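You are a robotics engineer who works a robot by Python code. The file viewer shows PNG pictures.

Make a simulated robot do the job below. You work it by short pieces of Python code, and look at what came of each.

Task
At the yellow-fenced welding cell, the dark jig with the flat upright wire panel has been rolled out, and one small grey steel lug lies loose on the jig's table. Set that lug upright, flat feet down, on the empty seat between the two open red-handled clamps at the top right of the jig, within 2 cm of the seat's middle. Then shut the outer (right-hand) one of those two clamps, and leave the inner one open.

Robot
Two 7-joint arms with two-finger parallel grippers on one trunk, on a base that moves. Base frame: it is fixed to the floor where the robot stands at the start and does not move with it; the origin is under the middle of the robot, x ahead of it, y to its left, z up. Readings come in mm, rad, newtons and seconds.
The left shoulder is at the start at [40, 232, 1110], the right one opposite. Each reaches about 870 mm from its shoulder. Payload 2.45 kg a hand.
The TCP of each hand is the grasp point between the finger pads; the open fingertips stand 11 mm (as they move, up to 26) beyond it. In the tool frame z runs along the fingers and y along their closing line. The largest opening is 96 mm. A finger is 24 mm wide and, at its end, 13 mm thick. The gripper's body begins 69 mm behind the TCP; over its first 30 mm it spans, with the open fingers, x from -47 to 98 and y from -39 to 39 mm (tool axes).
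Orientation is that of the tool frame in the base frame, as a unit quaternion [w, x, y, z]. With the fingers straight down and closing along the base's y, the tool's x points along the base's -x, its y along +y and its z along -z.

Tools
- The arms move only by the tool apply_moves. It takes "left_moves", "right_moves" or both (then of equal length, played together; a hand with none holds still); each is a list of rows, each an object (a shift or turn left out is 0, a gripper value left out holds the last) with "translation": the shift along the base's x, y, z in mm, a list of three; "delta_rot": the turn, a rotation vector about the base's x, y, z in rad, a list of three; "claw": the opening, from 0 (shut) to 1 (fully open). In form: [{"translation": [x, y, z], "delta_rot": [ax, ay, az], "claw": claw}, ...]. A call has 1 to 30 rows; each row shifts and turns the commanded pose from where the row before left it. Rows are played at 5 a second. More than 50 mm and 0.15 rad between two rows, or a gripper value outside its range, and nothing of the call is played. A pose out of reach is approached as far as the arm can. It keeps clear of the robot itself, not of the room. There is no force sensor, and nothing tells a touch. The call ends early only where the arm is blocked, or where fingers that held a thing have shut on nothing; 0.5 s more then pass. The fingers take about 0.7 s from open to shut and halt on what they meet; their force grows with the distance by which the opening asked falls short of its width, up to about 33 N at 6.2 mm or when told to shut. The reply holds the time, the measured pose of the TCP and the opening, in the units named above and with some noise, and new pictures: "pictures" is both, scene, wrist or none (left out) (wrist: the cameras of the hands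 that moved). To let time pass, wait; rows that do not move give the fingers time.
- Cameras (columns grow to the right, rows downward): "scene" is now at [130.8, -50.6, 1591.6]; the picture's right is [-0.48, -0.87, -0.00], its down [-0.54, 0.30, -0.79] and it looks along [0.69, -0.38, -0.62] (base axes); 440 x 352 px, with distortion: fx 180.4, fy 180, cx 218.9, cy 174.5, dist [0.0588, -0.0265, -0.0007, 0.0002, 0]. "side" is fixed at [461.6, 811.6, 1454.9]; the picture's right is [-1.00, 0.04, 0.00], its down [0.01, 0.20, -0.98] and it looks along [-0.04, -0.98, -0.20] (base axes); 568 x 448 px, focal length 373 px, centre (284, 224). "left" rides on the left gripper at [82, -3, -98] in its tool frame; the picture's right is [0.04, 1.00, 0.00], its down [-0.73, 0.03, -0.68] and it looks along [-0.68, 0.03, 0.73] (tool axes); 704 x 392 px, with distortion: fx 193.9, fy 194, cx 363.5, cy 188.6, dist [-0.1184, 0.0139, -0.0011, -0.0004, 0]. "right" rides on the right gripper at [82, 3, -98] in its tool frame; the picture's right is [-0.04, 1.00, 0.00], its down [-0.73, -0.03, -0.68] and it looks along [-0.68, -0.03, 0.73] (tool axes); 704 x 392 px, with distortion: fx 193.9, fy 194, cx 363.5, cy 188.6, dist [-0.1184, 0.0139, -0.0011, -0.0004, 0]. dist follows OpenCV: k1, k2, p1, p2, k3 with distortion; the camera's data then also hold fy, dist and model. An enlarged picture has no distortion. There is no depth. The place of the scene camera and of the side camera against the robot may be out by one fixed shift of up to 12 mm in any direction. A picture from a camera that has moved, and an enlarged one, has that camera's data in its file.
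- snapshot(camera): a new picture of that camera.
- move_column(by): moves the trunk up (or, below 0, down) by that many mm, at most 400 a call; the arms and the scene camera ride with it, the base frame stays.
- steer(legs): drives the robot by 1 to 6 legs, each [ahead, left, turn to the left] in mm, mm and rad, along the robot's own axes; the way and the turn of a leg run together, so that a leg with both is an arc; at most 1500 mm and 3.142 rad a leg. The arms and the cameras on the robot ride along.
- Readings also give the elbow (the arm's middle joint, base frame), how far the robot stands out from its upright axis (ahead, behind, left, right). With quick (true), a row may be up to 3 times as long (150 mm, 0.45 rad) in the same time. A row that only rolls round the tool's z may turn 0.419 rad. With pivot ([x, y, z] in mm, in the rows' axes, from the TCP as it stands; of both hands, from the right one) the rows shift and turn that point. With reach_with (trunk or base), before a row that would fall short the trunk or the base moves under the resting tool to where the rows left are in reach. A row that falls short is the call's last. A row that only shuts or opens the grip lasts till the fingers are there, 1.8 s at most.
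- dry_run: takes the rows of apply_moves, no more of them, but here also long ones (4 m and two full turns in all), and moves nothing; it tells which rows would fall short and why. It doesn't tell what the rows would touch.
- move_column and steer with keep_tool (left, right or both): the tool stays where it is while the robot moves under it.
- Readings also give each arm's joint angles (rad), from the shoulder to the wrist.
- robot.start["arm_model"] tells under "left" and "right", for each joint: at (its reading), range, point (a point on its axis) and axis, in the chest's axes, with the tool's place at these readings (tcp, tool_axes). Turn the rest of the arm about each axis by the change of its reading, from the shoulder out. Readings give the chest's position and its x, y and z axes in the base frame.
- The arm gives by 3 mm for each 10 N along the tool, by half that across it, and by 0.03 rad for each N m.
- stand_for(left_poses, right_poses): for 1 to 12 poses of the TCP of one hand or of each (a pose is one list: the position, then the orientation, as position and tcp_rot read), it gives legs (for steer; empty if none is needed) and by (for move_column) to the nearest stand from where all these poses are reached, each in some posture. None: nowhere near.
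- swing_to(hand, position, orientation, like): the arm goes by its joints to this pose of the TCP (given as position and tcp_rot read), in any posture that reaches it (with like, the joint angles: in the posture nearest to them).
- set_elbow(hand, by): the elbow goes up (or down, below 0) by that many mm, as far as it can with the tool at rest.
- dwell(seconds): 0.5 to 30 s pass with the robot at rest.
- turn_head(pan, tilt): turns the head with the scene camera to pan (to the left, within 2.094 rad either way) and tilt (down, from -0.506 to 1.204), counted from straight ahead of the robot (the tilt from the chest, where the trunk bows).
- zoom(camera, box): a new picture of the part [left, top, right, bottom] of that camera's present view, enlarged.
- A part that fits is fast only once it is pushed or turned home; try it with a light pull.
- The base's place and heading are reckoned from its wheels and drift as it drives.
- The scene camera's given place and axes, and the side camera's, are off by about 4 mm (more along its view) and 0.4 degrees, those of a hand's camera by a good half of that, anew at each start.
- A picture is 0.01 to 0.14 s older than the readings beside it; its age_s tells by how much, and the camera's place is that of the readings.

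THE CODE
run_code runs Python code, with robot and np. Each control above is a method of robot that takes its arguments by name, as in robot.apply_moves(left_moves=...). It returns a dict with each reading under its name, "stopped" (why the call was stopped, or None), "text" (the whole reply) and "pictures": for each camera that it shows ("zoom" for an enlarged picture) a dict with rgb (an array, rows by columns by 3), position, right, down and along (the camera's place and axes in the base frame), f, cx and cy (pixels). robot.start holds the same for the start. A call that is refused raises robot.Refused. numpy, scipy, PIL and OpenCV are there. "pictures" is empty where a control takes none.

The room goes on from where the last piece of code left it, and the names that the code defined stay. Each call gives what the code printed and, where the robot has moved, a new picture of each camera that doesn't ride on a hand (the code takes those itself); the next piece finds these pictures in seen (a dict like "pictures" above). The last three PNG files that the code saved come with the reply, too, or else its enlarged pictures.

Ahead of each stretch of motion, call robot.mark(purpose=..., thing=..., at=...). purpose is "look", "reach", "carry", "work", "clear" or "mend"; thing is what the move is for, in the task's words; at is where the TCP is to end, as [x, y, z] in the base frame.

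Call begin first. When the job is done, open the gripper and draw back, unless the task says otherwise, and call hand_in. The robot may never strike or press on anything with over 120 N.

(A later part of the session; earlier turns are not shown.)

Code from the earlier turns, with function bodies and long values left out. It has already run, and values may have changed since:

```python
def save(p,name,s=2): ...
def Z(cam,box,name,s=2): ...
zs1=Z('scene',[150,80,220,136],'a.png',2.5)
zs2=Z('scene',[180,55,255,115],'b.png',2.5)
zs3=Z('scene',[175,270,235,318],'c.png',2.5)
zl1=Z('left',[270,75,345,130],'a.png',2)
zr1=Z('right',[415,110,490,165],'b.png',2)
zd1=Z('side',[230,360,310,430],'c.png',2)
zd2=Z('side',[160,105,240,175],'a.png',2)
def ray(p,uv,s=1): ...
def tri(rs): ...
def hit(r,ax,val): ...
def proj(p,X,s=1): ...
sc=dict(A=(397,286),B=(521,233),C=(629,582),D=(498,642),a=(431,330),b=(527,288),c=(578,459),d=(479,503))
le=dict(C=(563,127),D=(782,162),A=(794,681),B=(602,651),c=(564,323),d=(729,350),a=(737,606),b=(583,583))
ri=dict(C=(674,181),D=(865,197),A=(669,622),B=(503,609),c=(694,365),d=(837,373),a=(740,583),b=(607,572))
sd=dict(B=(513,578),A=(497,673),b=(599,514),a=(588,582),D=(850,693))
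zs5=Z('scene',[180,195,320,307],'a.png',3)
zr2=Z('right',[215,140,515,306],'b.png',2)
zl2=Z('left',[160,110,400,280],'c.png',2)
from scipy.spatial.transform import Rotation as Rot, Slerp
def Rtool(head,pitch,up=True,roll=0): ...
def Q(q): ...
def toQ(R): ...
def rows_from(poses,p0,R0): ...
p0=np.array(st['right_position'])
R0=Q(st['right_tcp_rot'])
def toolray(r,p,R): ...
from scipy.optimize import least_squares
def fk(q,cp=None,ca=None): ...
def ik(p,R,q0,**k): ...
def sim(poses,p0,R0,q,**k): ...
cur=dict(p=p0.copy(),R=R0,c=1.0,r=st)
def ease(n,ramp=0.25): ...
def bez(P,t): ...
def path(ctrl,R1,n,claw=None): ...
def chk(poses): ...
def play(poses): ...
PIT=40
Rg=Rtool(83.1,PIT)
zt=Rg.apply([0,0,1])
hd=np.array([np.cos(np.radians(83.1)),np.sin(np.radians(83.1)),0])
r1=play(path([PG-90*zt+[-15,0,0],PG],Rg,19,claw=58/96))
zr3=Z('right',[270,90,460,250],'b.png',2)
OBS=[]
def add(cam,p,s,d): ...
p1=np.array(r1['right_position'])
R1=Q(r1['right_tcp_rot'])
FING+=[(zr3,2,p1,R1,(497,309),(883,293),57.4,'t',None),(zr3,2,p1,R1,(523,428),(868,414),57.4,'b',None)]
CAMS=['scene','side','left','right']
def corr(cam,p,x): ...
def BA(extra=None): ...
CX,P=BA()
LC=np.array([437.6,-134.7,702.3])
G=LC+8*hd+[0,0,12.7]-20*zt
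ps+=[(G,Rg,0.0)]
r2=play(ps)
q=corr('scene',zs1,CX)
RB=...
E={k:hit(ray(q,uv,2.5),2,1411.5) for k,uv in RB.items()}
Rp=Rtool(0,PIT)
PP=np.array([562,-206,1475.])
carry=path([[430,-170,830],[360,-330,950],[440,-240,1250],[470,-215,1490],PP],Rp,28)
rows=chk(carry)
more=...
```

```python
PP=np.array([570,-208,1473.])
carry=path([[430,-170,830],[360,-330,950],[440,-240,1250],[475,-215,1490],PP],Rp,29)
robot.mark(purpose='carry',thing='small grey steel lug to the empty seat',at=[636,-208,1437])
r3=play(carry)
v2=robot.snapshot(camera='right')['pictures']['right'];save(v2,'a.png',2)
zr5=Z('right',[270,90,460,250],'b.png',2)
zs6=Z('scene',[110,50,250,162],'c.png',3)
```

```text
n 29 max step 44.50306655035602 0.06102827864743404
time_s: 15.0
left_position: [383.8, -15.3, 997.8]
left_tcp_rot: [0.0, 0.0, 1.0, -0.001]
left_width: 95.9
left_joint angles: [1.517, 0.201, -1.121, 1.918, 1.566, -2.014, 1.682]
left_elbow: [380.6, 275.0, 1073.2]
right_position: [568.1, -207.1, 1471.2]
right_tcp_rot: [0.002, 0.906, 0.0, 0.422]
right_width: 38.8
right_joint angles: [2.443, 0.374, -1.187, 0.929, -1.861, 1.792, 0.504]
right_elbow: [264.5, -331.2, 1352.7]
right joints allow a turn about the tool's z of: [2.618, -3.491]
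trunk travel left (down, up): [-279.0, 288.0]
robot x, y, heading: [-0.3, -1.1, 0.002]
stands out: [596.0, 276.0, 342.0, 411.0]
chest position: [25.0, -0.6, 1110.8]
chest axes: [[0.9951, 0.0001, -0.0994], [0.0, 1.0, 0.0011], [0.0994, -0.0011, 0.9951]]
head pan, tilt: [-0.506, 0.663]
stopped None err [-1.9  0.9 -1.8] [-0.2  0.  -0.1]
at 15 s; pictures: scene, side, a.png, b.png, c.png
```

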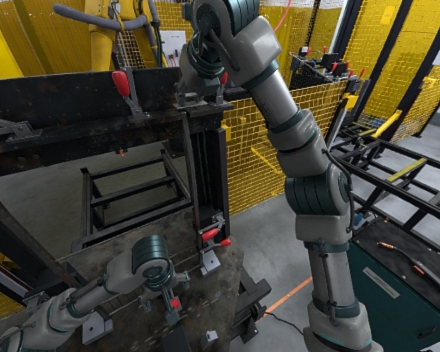

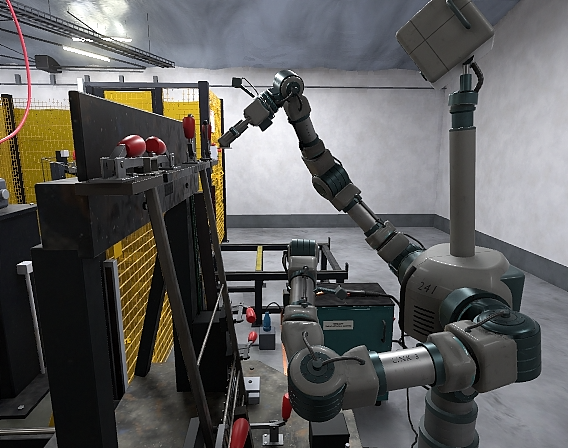

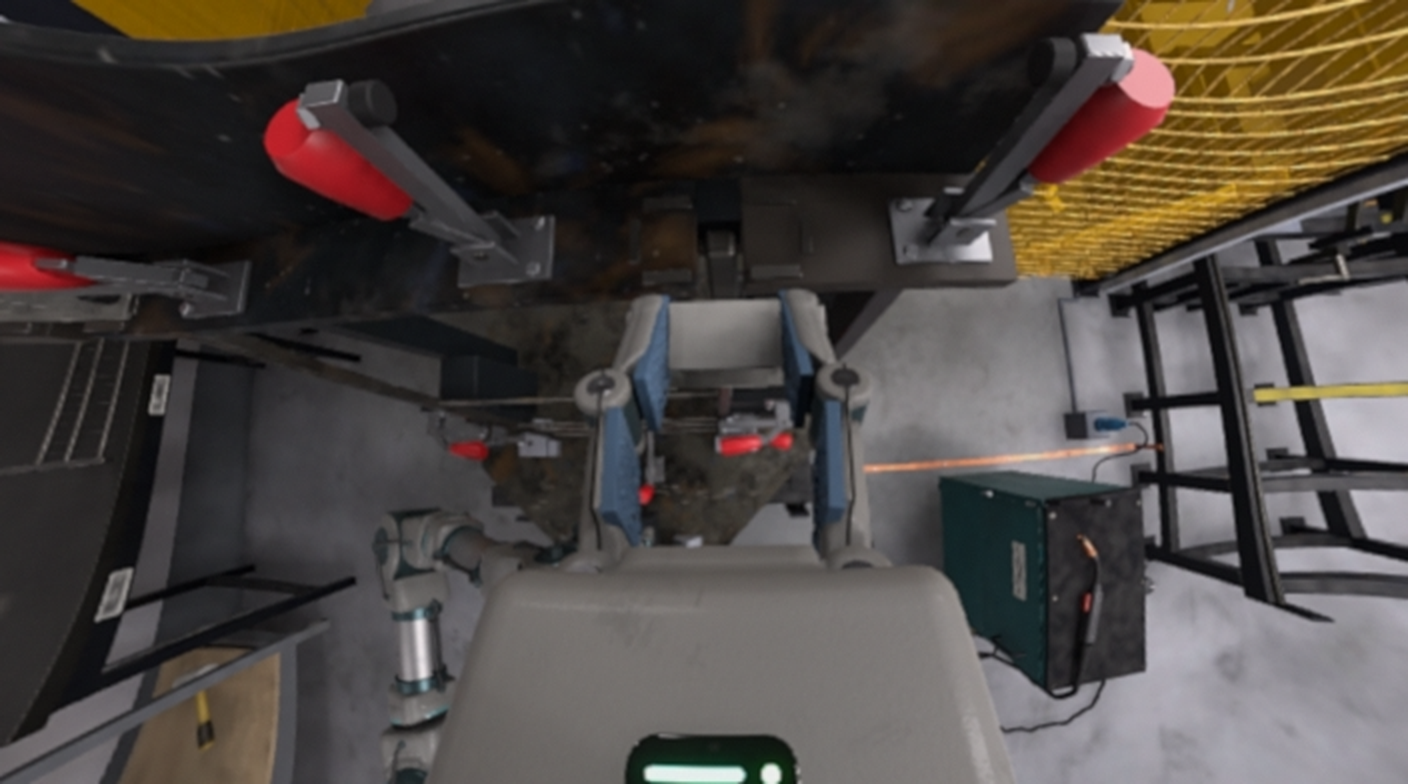

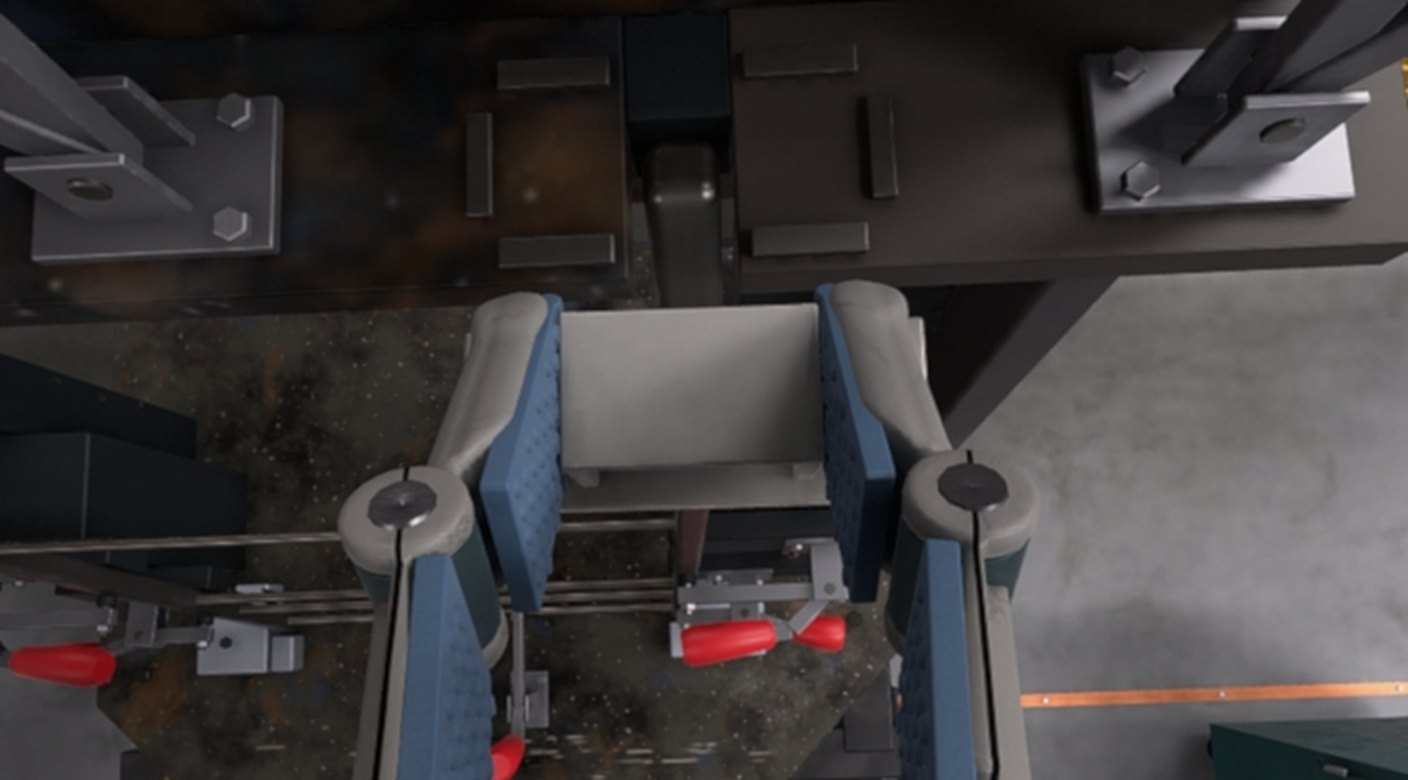

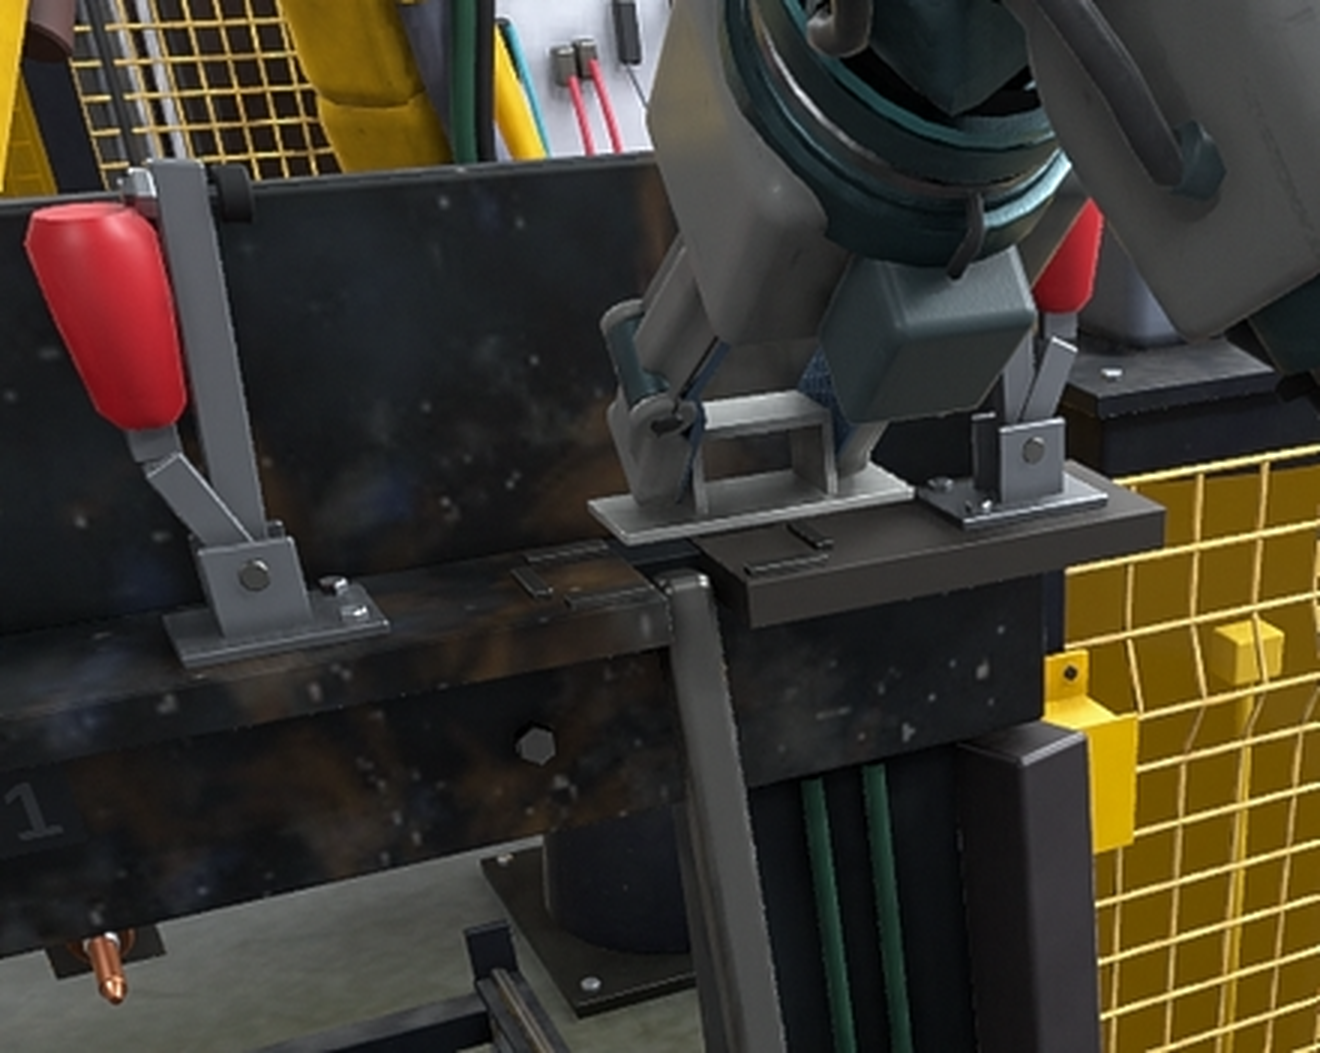

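```python
zs7=Z('scene',[160,78,234,128],'a.png',3)
zd7=Z('side',[175,115,245,170],'b.png',2.5)
zr7=Z('right',[305,88,420,150],'c.png',2)
```

```text
at 15 s; pictures: a.png, b.png, c.png
```

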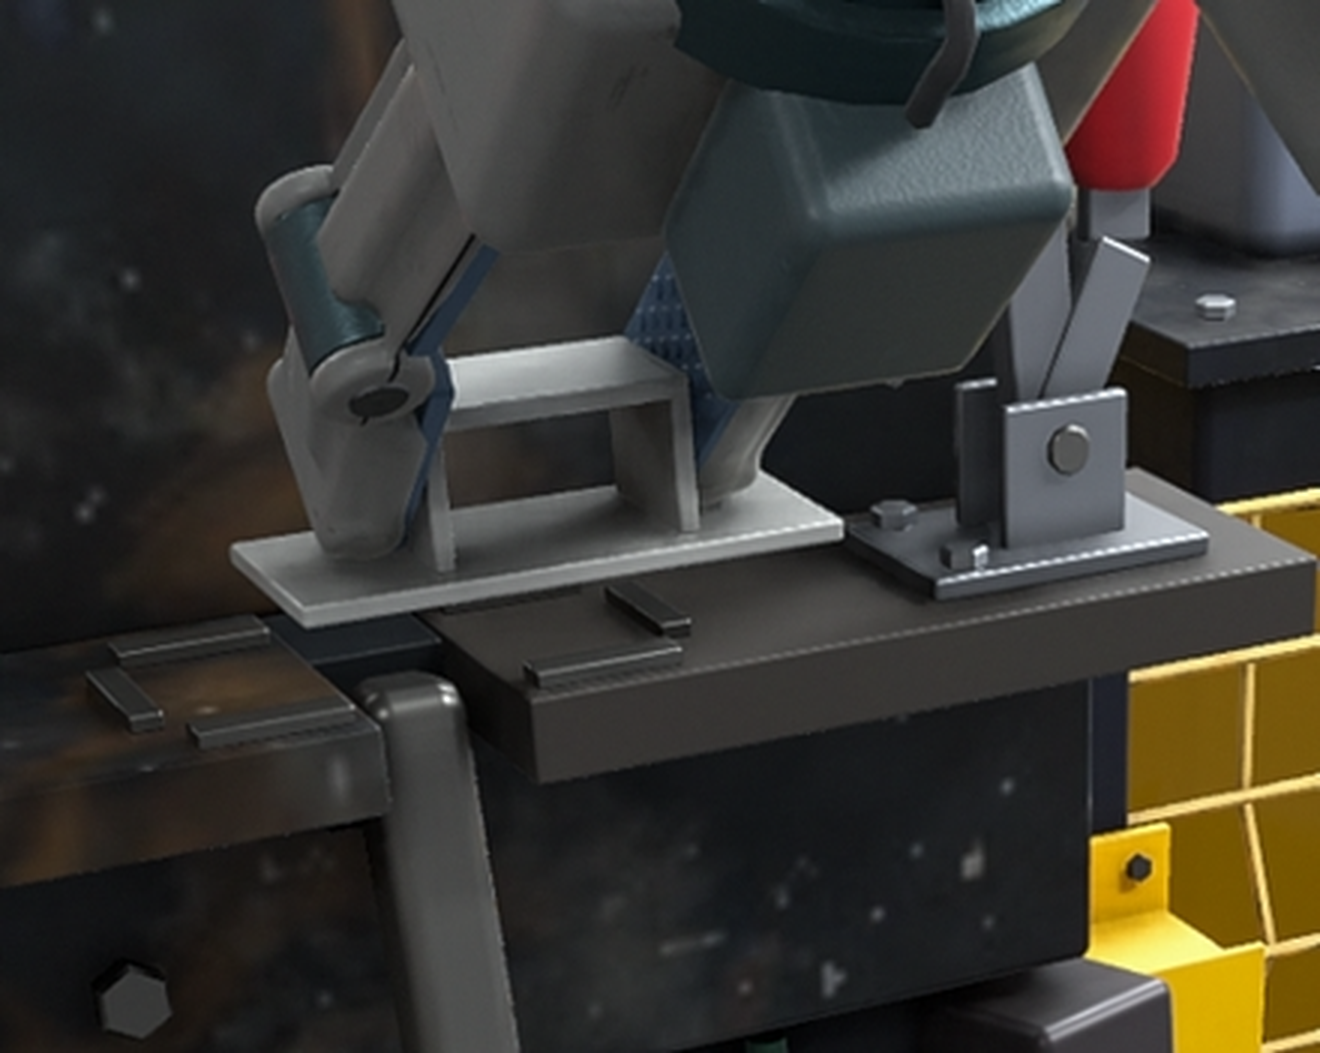

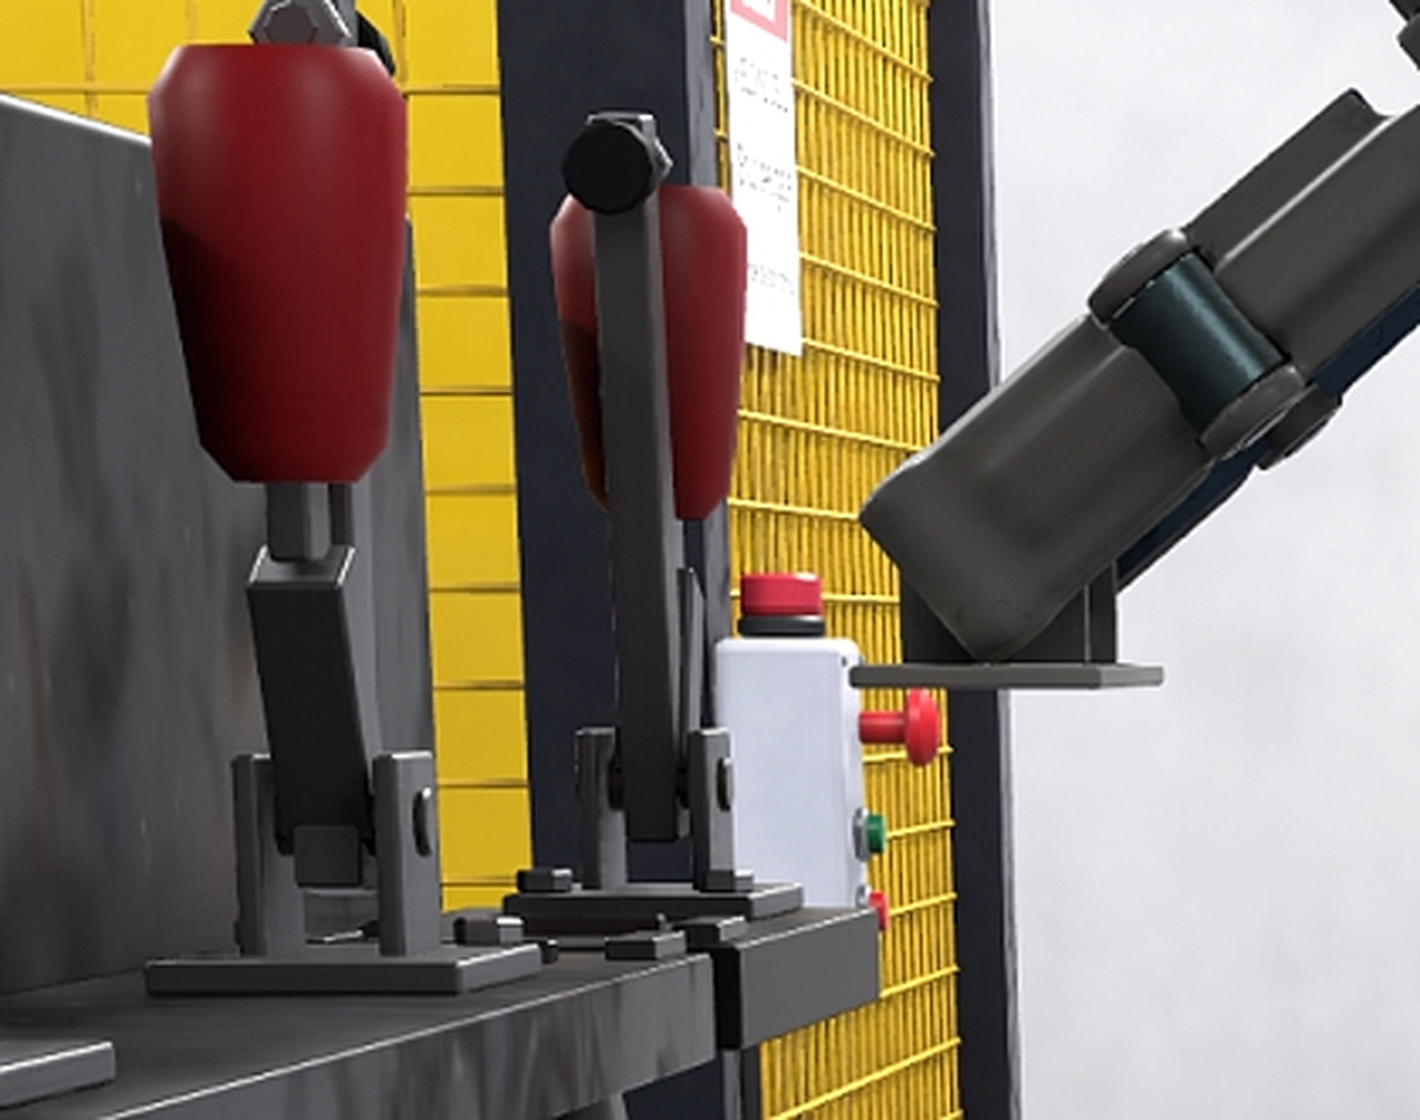

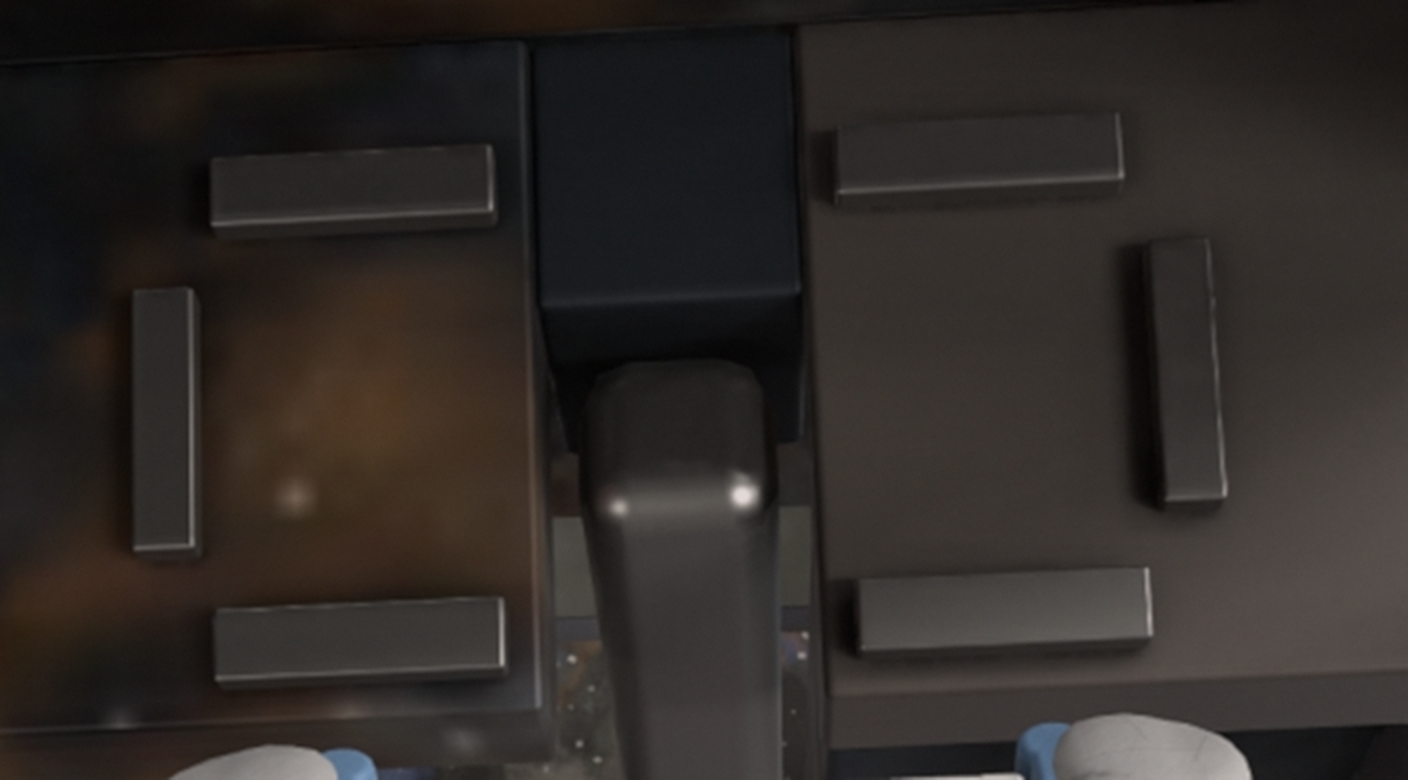

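```python
zr8=Z('right',[420,5,620,145],'a.png',2)
zd8=Z('side',[200,55,320,165],'b.png',2)
```

```text
at 15 s; pictures: a.png, b.png
```

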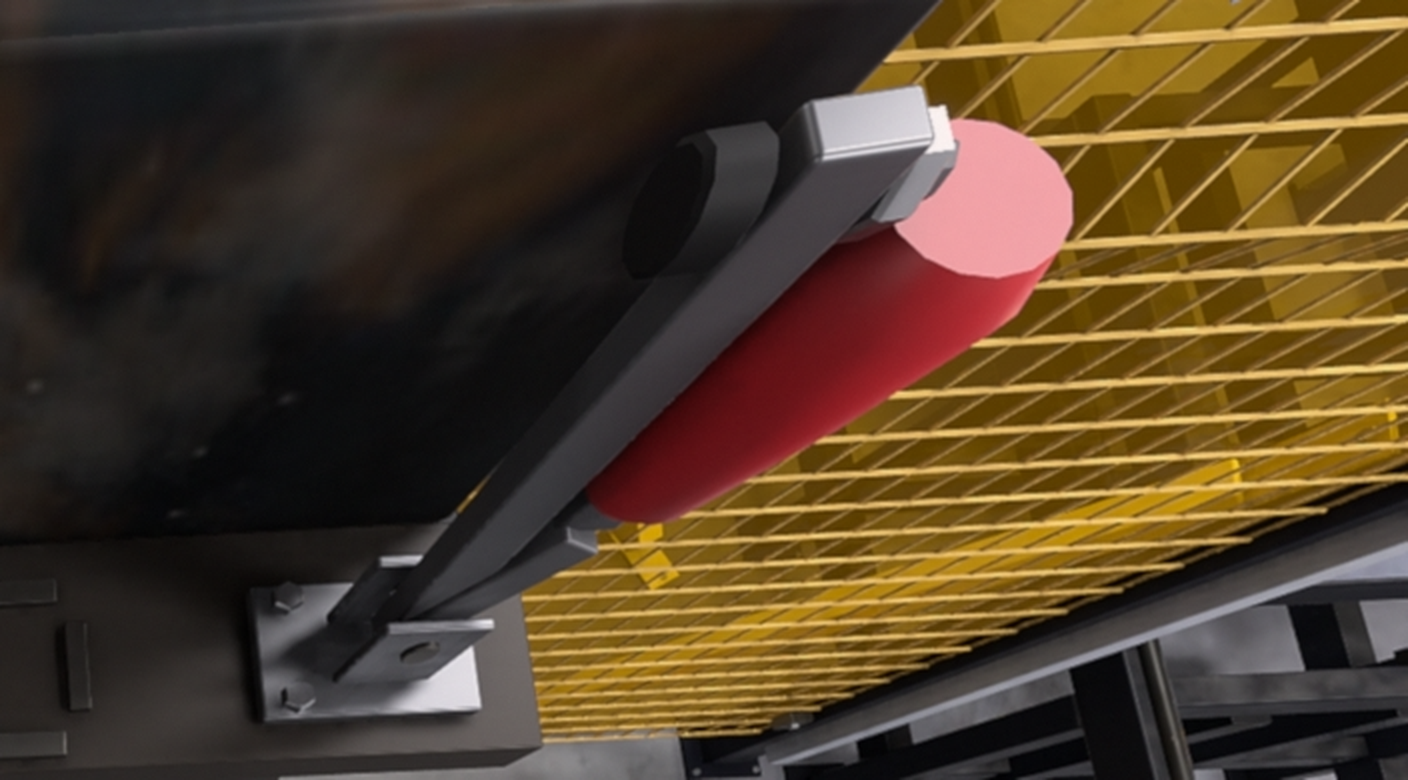

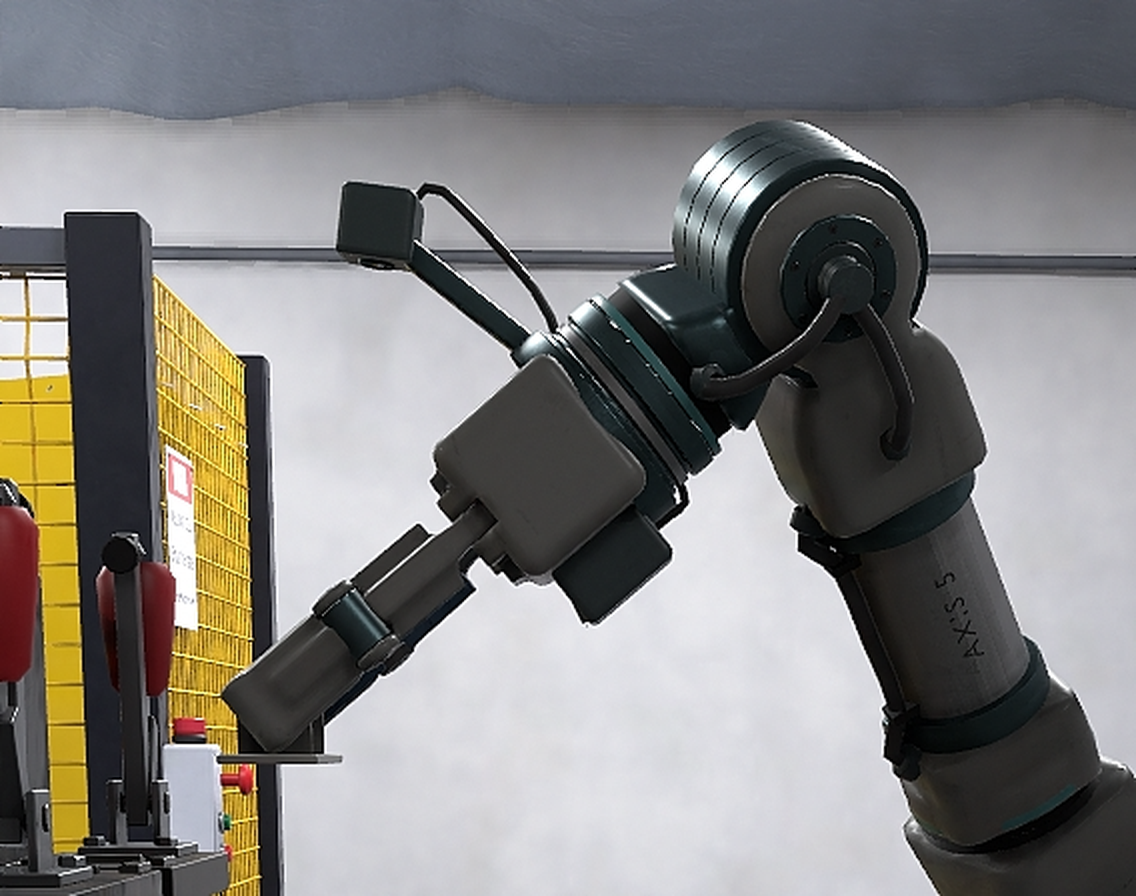

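```python
add('scene',zs7,3,dict(D2=(232,545),C2=(303,610),B2=(843,521),a2=(621,336),b2_=(688,375),
  L1=(86,672),L2=(113,668),L3=(162,712),L4=(133,716),R1=(605,587),R4=(666,623),R3=(690,620),
  FR1=(524,664),FR4=(537,672),FR3=(681,648),FL1=(188,726),FL4=(199,735),FL3=(357,711),BL1=(107,644),BL4=(119,654),BL3=(269,628),piv=(1069,449),b1=(964,546),b2=(894,508),pc=(1316,561)))
add('side',zd7,2.5,dict(D2=(850,665),C2=(1100,666),B2=(1163,668),FL1=(607,941),FL4=(657,941),FL3=(684,932),FR4=(720,926),FR3=(746,918)))
add('right',zr5,2,dict(a2=(817,305),b2_=(822,459),D2=(467,335),piv=(1285,131),b1=(1143,180),b2=(1130,63)))
RIB=dict(L1=(134,291),L2=(193,288),L3=(194,545),L4=(135,549),R1=(1152,241),R2=(1211,238),R3=(1226,496),R4=(1166,499),BL1=(212,158),BL2=(490,146),BL3=(493,211),BL4=(212,223),BR1=(837,127),BR2=(1119,113),BR3=(1122,179),BR4=(837,193),FL1=(216,609),FL2=(502,597),FL3=(504,667),FL4=(217,680),FR1=(859,579),FR2=(1147,567),FR3=(1151,636),FR4=(861,650))
have={o[3] for o in OBS}
add('right',zr7,2,{k:v for k,v in RIB.items() if k in have})
add('right',zr8,2,dict(ht=(982,198),pad=(663,208),pc=(541,745)))
CX,P=BA()
zrib=np.mean([P[k][2] for k in RIB if k in P]);q=corr('right',zr7,CX)
E={k:hit(ray(q,uv,2),2,zrib) for k,uv in RIB.items()}
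SC=np.mean(list(E.values()),0);print('seat',SC,'inner y',E['L2'][1]-E['R1'][1],'inner x',E['BL4'][0]-E['FL1'][0])
for a,b in [('BL4','BR3'),('FL1','FR2'),('FL4','FR3'),('L1','R2')]:print(np.degrees(np.arctan2(*(E[a]-E[b])[[1,0]])))
q=corr('right',zr5,CX);ztop=(P['a2'][2]+P['b2_'][2])/2
T={k:hit(ray(q,uv,2),2,ztop) for k,uv in dict(d=(562,314),a=(817,305),b=(822,459),c=(562,467)).items()}
print(T,np.mean(list(T.values()),0),(P['D2']+P['B2'])/2)
for a,b in ['da','cb']:print(np.degrees(np.arctan2(*(T[a]-T[b])[[1,0]])))
print(np.degrees(np.arctan2(*(P['C2']-P['B2'])[[1,0]])))
print(zr5['position'],zr7['position'],zr8['position'],v2['position'])
```

```text
cost 19.084065787321048 389
[[-1.1 -0.5  3.3  3.7 -2.1 -0.3]
 [ 1.2  0.5  0.2 -2.9  2.3 -4.4]
 [-1.8  1.  -0.7 -1.  -2.  -2. ]
 [ 1.6 -2.2  3.4  2.4 -0.8  0.5]] [ 3.   2.4 -5.5]
A [ 479.  -123.7  702. ] [0.6 0.9 1.5]
B [ 475.1 -154.9  702.3] [0.6 0.8 1.6]
B2 [ 564.9 -248.7 1444.2] [1.7 1.3 1.6]
BL1 [ 669.2 -167.1 1409.8] [1.4 0.6 1.7]
BL3 [ 662.7 -191.8 1410.3] [1.4 0.6 1.8]
BL4 [ 662.9 -167.2 1410.1] [1.3 0.6 1.7]
C [ 396.7 -145.5  702.1] [0.5 0.8 1.5]
C2 [ 565.2 -169.8 1444.2] [1.6 1.1 1.6]
D [ 400.1 -114.5  702.2] [0.5 0.8 1.4]
D2 [ 596.1 -170.2 1444.1] [0.9 0.6 1.5]
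FL1 [ 627.9 -167.5 1409.6] [1.  0.6 1.5]
FL3 [ 621.8 -192.  1409.6] [1.  0.6 1.6]
FL4 [ 621.6 -167.5 1410. ] [0.9 0.6 1.6]
FR1 [ 628.4 -222.2 1409.7] [1.1 0.6 1.8]
FR3 [ 622.3 -246.5 1410. ] [1.  0.6 1.6]
FR4 [ 622.  -222.1 1410.1] [1.  0.6 1.6]
L1 [ 656.9 -160.3 1410.1] [1.3 0.6 1.7]
L2 [ 657.3 -165.1 1409.7] [1.3 0.6 1.7]
L3 [ 633.5 -165.6 1410.2] [1.1 0.6 1.7]
L4 [ 633.1 -160.7 1410.6] [1.1 0.6 1.7]
R1 [ 657.9 -248.5 1409.5] [1.4 0.7 1.8]
R3 [ 634.3 -253.4 1410. ] [1.2 0.7 1.8]
R4 [ 634.  -248.5 1410.3] [1.2 0.7 1.8]
a [ 458.1 -125.3  723.1] [0.6 0.8 1.4]
a2 [ 592.1 -228.6 1465.4] [0.9 0.5 1.6]
b [ 455.2 -148.4  723.3] [0.6 0.8 1.5]
b1 [ 633.5 -303.6 1414.4] [1.1 0.9 1.5]
b2 [ 659.6 -303.4 1414.2] [1.2 0.9 1.5]
b2_ [ 568.9 -228.4 1465.4] [0.8 0.5 1.6]
bolt [ 522.9 -222.7  735.1] [1.  0.6 1.7]
c [ 417.4 -143.8  723.2] [0.5 0.8 1.5]
d [ 419.9 -120.7  723. ] [0.5 0.8 1.4]
ht [ 646.9 -340.7 1511.4] [1.5 1.6 1.3]
pad [ 646.4 -302.3 1512.6] [1.5 1.2 1.3]
pc [ 621.2 -365.7 1406.7] [1.1 1.2 1.5]
piv [ 636.5 -325.5 1426.6] [1.1 1.  1.5]
tb [ 523.2 -342.4  704.1] [1.2 0.9 2. ]
seat [ 645.6 -206.9 1410. ] inner y 83.00255659568427 inner x 35.215690363596764
90.31575383038985
90.38895657740913
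90.55567903616311
90.41290464576909
{'d': array([ 592.1, -190.8, 1465.4]), 'a': array([ 592. , -228.7, 1465.4]), 'b': array([ 568.9, -228.4, 1465.4]), 'c': array([ 569. , -190.6, 1465.4])} [ 580.5 -209.6 1465.4] [ 580.5 -209.5 1444.1]
89.94360795726736
89.94996679441373
89.83438108942295
[ 546.7 -211.9 1597.1] [ 546.7 -211.9 1597.1] [ 546.7 -211.9 1597.1] [ 546.7 -211.9 1597.1]
at 15 s; pictures: none, as the robot has not moved
```

```python
Rp2=Rot.from_rotvec([0,0,np.radians(0.45)])*cur['R']
H=cur['p']+[65.1,2.55,-27.5]
robot.mark(purpose='carry',thing='small grey steel lug to the empty seat',at=(H+[-1.9,0.9,-9]).tolist())
r4=play(path([cur['p']+[58,2.5,-3],H],Rp2,8))
zr9=Z('right',[285,120,440,215],'a.png',2)
zs9=Z('scene',[150,80,220,128],'b.png',3)
zd9=Z('side',[175,115,245,170],'c.png',2.5)
```

```text
n 8 max step 14.130877258370335 0.0011899972172688621
time_s: 17.0
left_position: [383.8, -15.3, 997.9]
left_tcp_rot: [0.0, 0.0, 1.0, -0.001]
left_width: 95.9
left_joint angles: [1.517, 0.201, -1.121, 1.92, 1.566, -2.014, 1.684]
left_elbow: [380.6, 275.0, 1073.2]
right_position: [632.7, -206.1, 1444.5]
right_tcp_rot: [-0.001, 0.907, 0.003, 0.422]
right_width: 38.8
right_joint angles: [2.379, 0.291, -1.218, 0.738, -1.895, 1.656, 0.4]
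right_elbow: [288.6, -302.3, 1338.1]
right joints allow a turn about the tool's z of: [2.618, -3.316]
trunk travel left (down, up): [-279.0, 288.0]
robot x, y, heading: [-0.3, -1.1, 0.002]
stands out: [661.0, 276.0, 342.0, 381.0]
chest position: [25.2, -0.5, 1110.8]
chest axes: [[0.995, 0.0001, -0.0995], [0.0, 1.0, 0.001], [0.0995, -0.001, 0.995]]
head pan, tilt: [-0.506, 0.663]
stopped None err [-2.4 -0.7 -1. ] [-0.   0.1 -0.1]
at 17 s; pictures: scene, side, a.png, b.png, c.png
```

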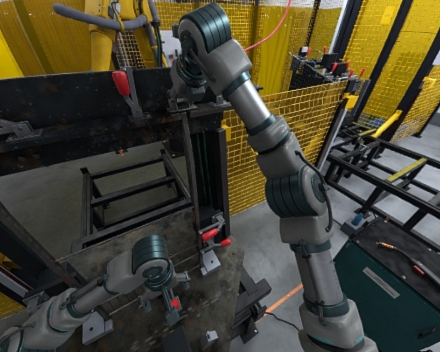

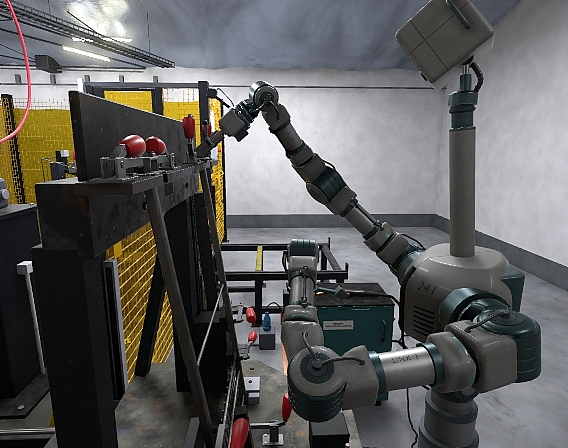

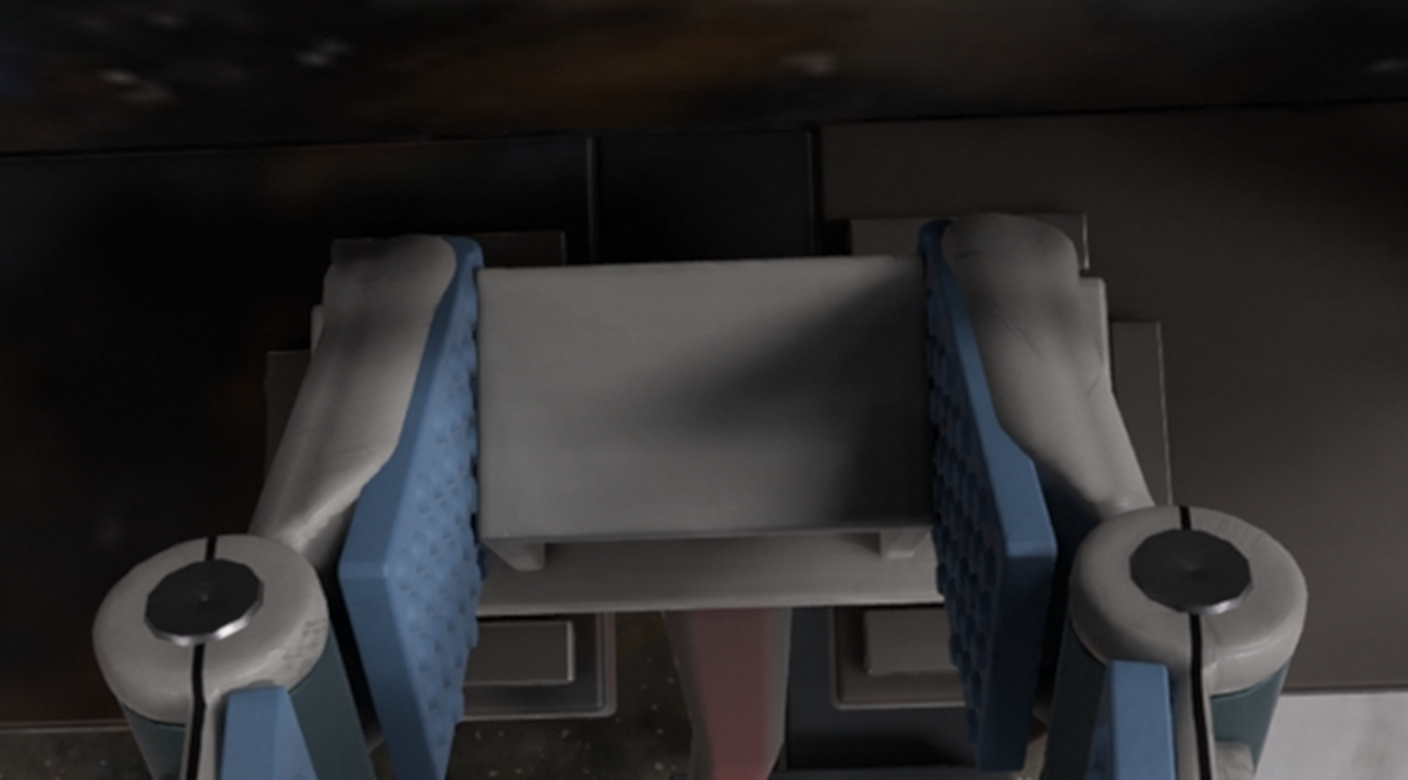

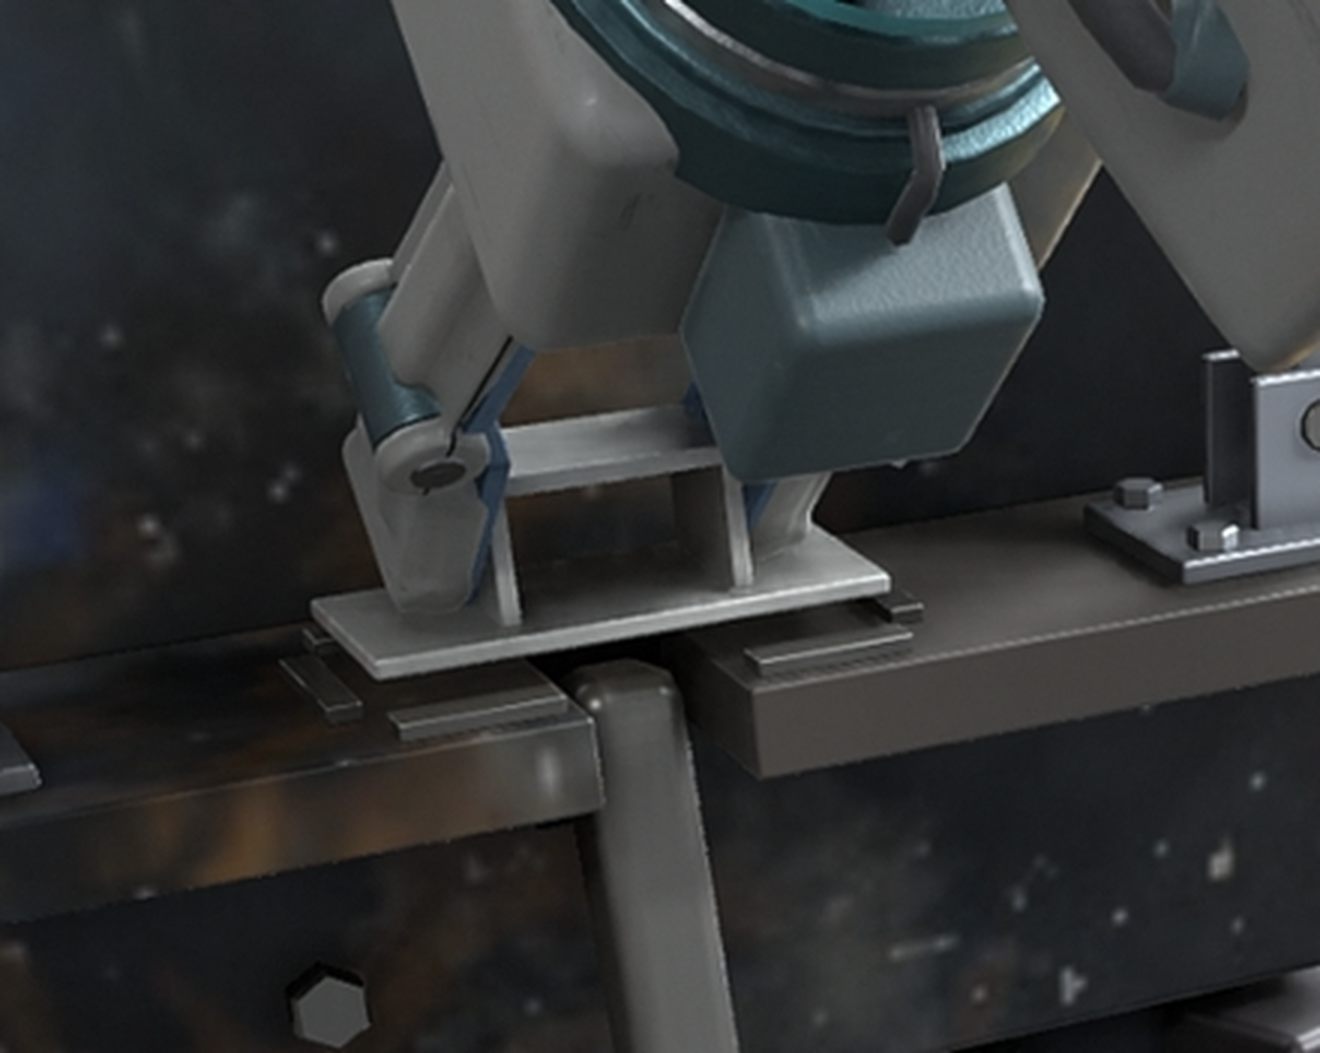

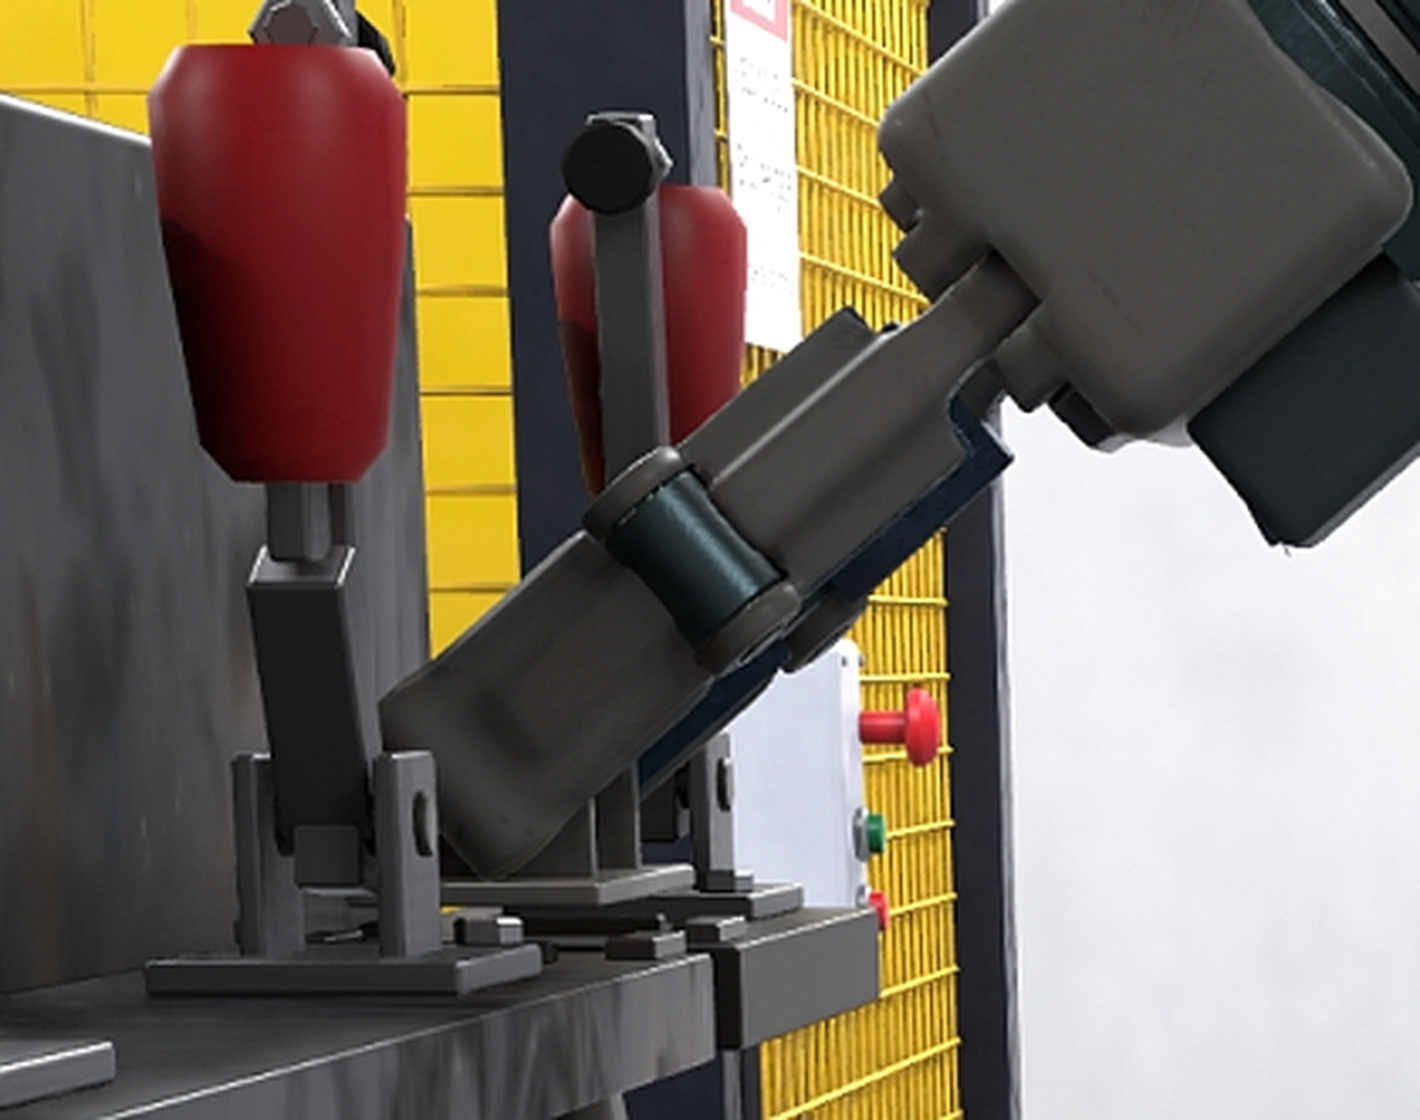

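```python
q=corr('right',zr9,CX);qs=corr('scene',zs9,CX);qd=corr('side',zd9,CX)
print('C',tri([ray(qs,(378,664),3),ray(qd,(603,884),2.5)]),'B',tri([ray(qs,(889,576),3),ray(qd,(694,866),2.5)]),'D',tri([ray(qs,(311,602),3),ray(q,(314,307),2)]))
rb={k:hit(ray(q,uv,2),2,1410) for k,uv in dict(L1=(267,353),R2=(1160,322),BL1=(333,240),BR2=(1085,213),FL2=(572,621),FL3=(574,682),FR1=(866,610),FR4=(868,673)).items()}
lg={k:hit(ray(q,uv,2),2,1417.5) for k,uv in dict(D=(313,307),A=(1103,278),n1=(500,614),n2=(920,601)).items()}
print(rb);print(lg)
print('dy',(rb['L1'][1]+rb['R2'][1])/2-(lg['D'][1]+lg['A'][1])/2,'dx',np.mean([rb[k][0] for k in ('BL1','BR2','FL3','FR4')])-np.mean([v[0] for v in lg.values()]))
```

```text
C (array([ 628.4, -167.9, 1417. ]), [0.1, 0.1]) B (array([ 629.2, -246.8, 1416.9]), [0.1, 0.1]) D (array([ 660.6, -167.8, 1416.4]), [0.3, 0.3])
{'L1': array([ 657.6, -161.4, 1410. ]), 'R2': array([ 658.5, -255. , 1410. ]), 'BL1': array([ 669.7, -168.2, 1410. ]), 'BR2': array([ 670.5, -247.8, 1410. ]), 'FL2': array([ 628.5, -193.5, 1410. ]), 'FL3': array([ 622.3, -193.7, 1410. ]), 'FR1': array([ 629.1, -223.6, 1410. ]), 'FR4': array([ 622.6, -223.6, 1410. ])}
{'D': array([ 660.1, -168.4, 1417.5]), 'A': array([ 661. , -247.6, 1417.5]), 'n1': array([ 628.7, -187.3, 1417.5]), 'n2': array([ 629.1, -228.3, 1417.5])}
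dy -0.19130441813578614 dx 1.532083292792663
at 17 s; pictures: none, as the robot has not moved
```

```python
Dn=cur['p']+[1.3,0.1,-7.6]
r5=play(path([cur['p']+[1.3,0.1,-2],Dn],cur['R'],4))
zr10=Z('right',[285,120,440,215],'a.png',2)
zs10=Z('scene',[150,80,220,128],'b.png',3)
zd10=Z('side',[175,115,245,170],'c.png',2.5)
```

```text
n 4 max step 2.6479665312782044 0.0
time_s: 18.1
left_position: [383.6, -15.1, 998.0]
left_tcp_rot: [0.0, 0.0, 1.0, -0.001]
left_width: 95.9
left_joint angles: [1.517, 0.201, -1.121, 1.918, 1.566, -2.014, 1.682]
left_elbow: [380.6, 275.0, 1073.2]
right_position: [634.6, -204.1, 1438.3]
right_tcp_rot: [-0.001, 0.906, 0.004, 0.423]
right_width: 38.8
right_joint angles: [2.361, 0.312, -1.22, 0.785, -1.897, 1.651, 0.424]
right_elbow: [287.8, -313.2, 1334.2]
right joints allow a turn about the tool's z of: [2.618, -3.316]
trunk travel left (down, up): [-279.0, 288.0]
robot x, y, heading: [-0.3, -1.1, 0.002]
stands out: [663.0, 276.0, 342.0, 388.0]
chest position: [25.0, -0.4, 1110.9]
chest axes: [[0.9951, 0.0001, -0.0992], [0.0, 1.0, 0.0009], [0.0992, -0.0009, 0.9951]]
head pan, tilt: [-0.506, 0.663]
stopped None err [-1.8  1.2  0.4] [-0.1 -0.1  0. ]
at 18 s; pictures: scene, side, a.png, b.png, c.png
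```

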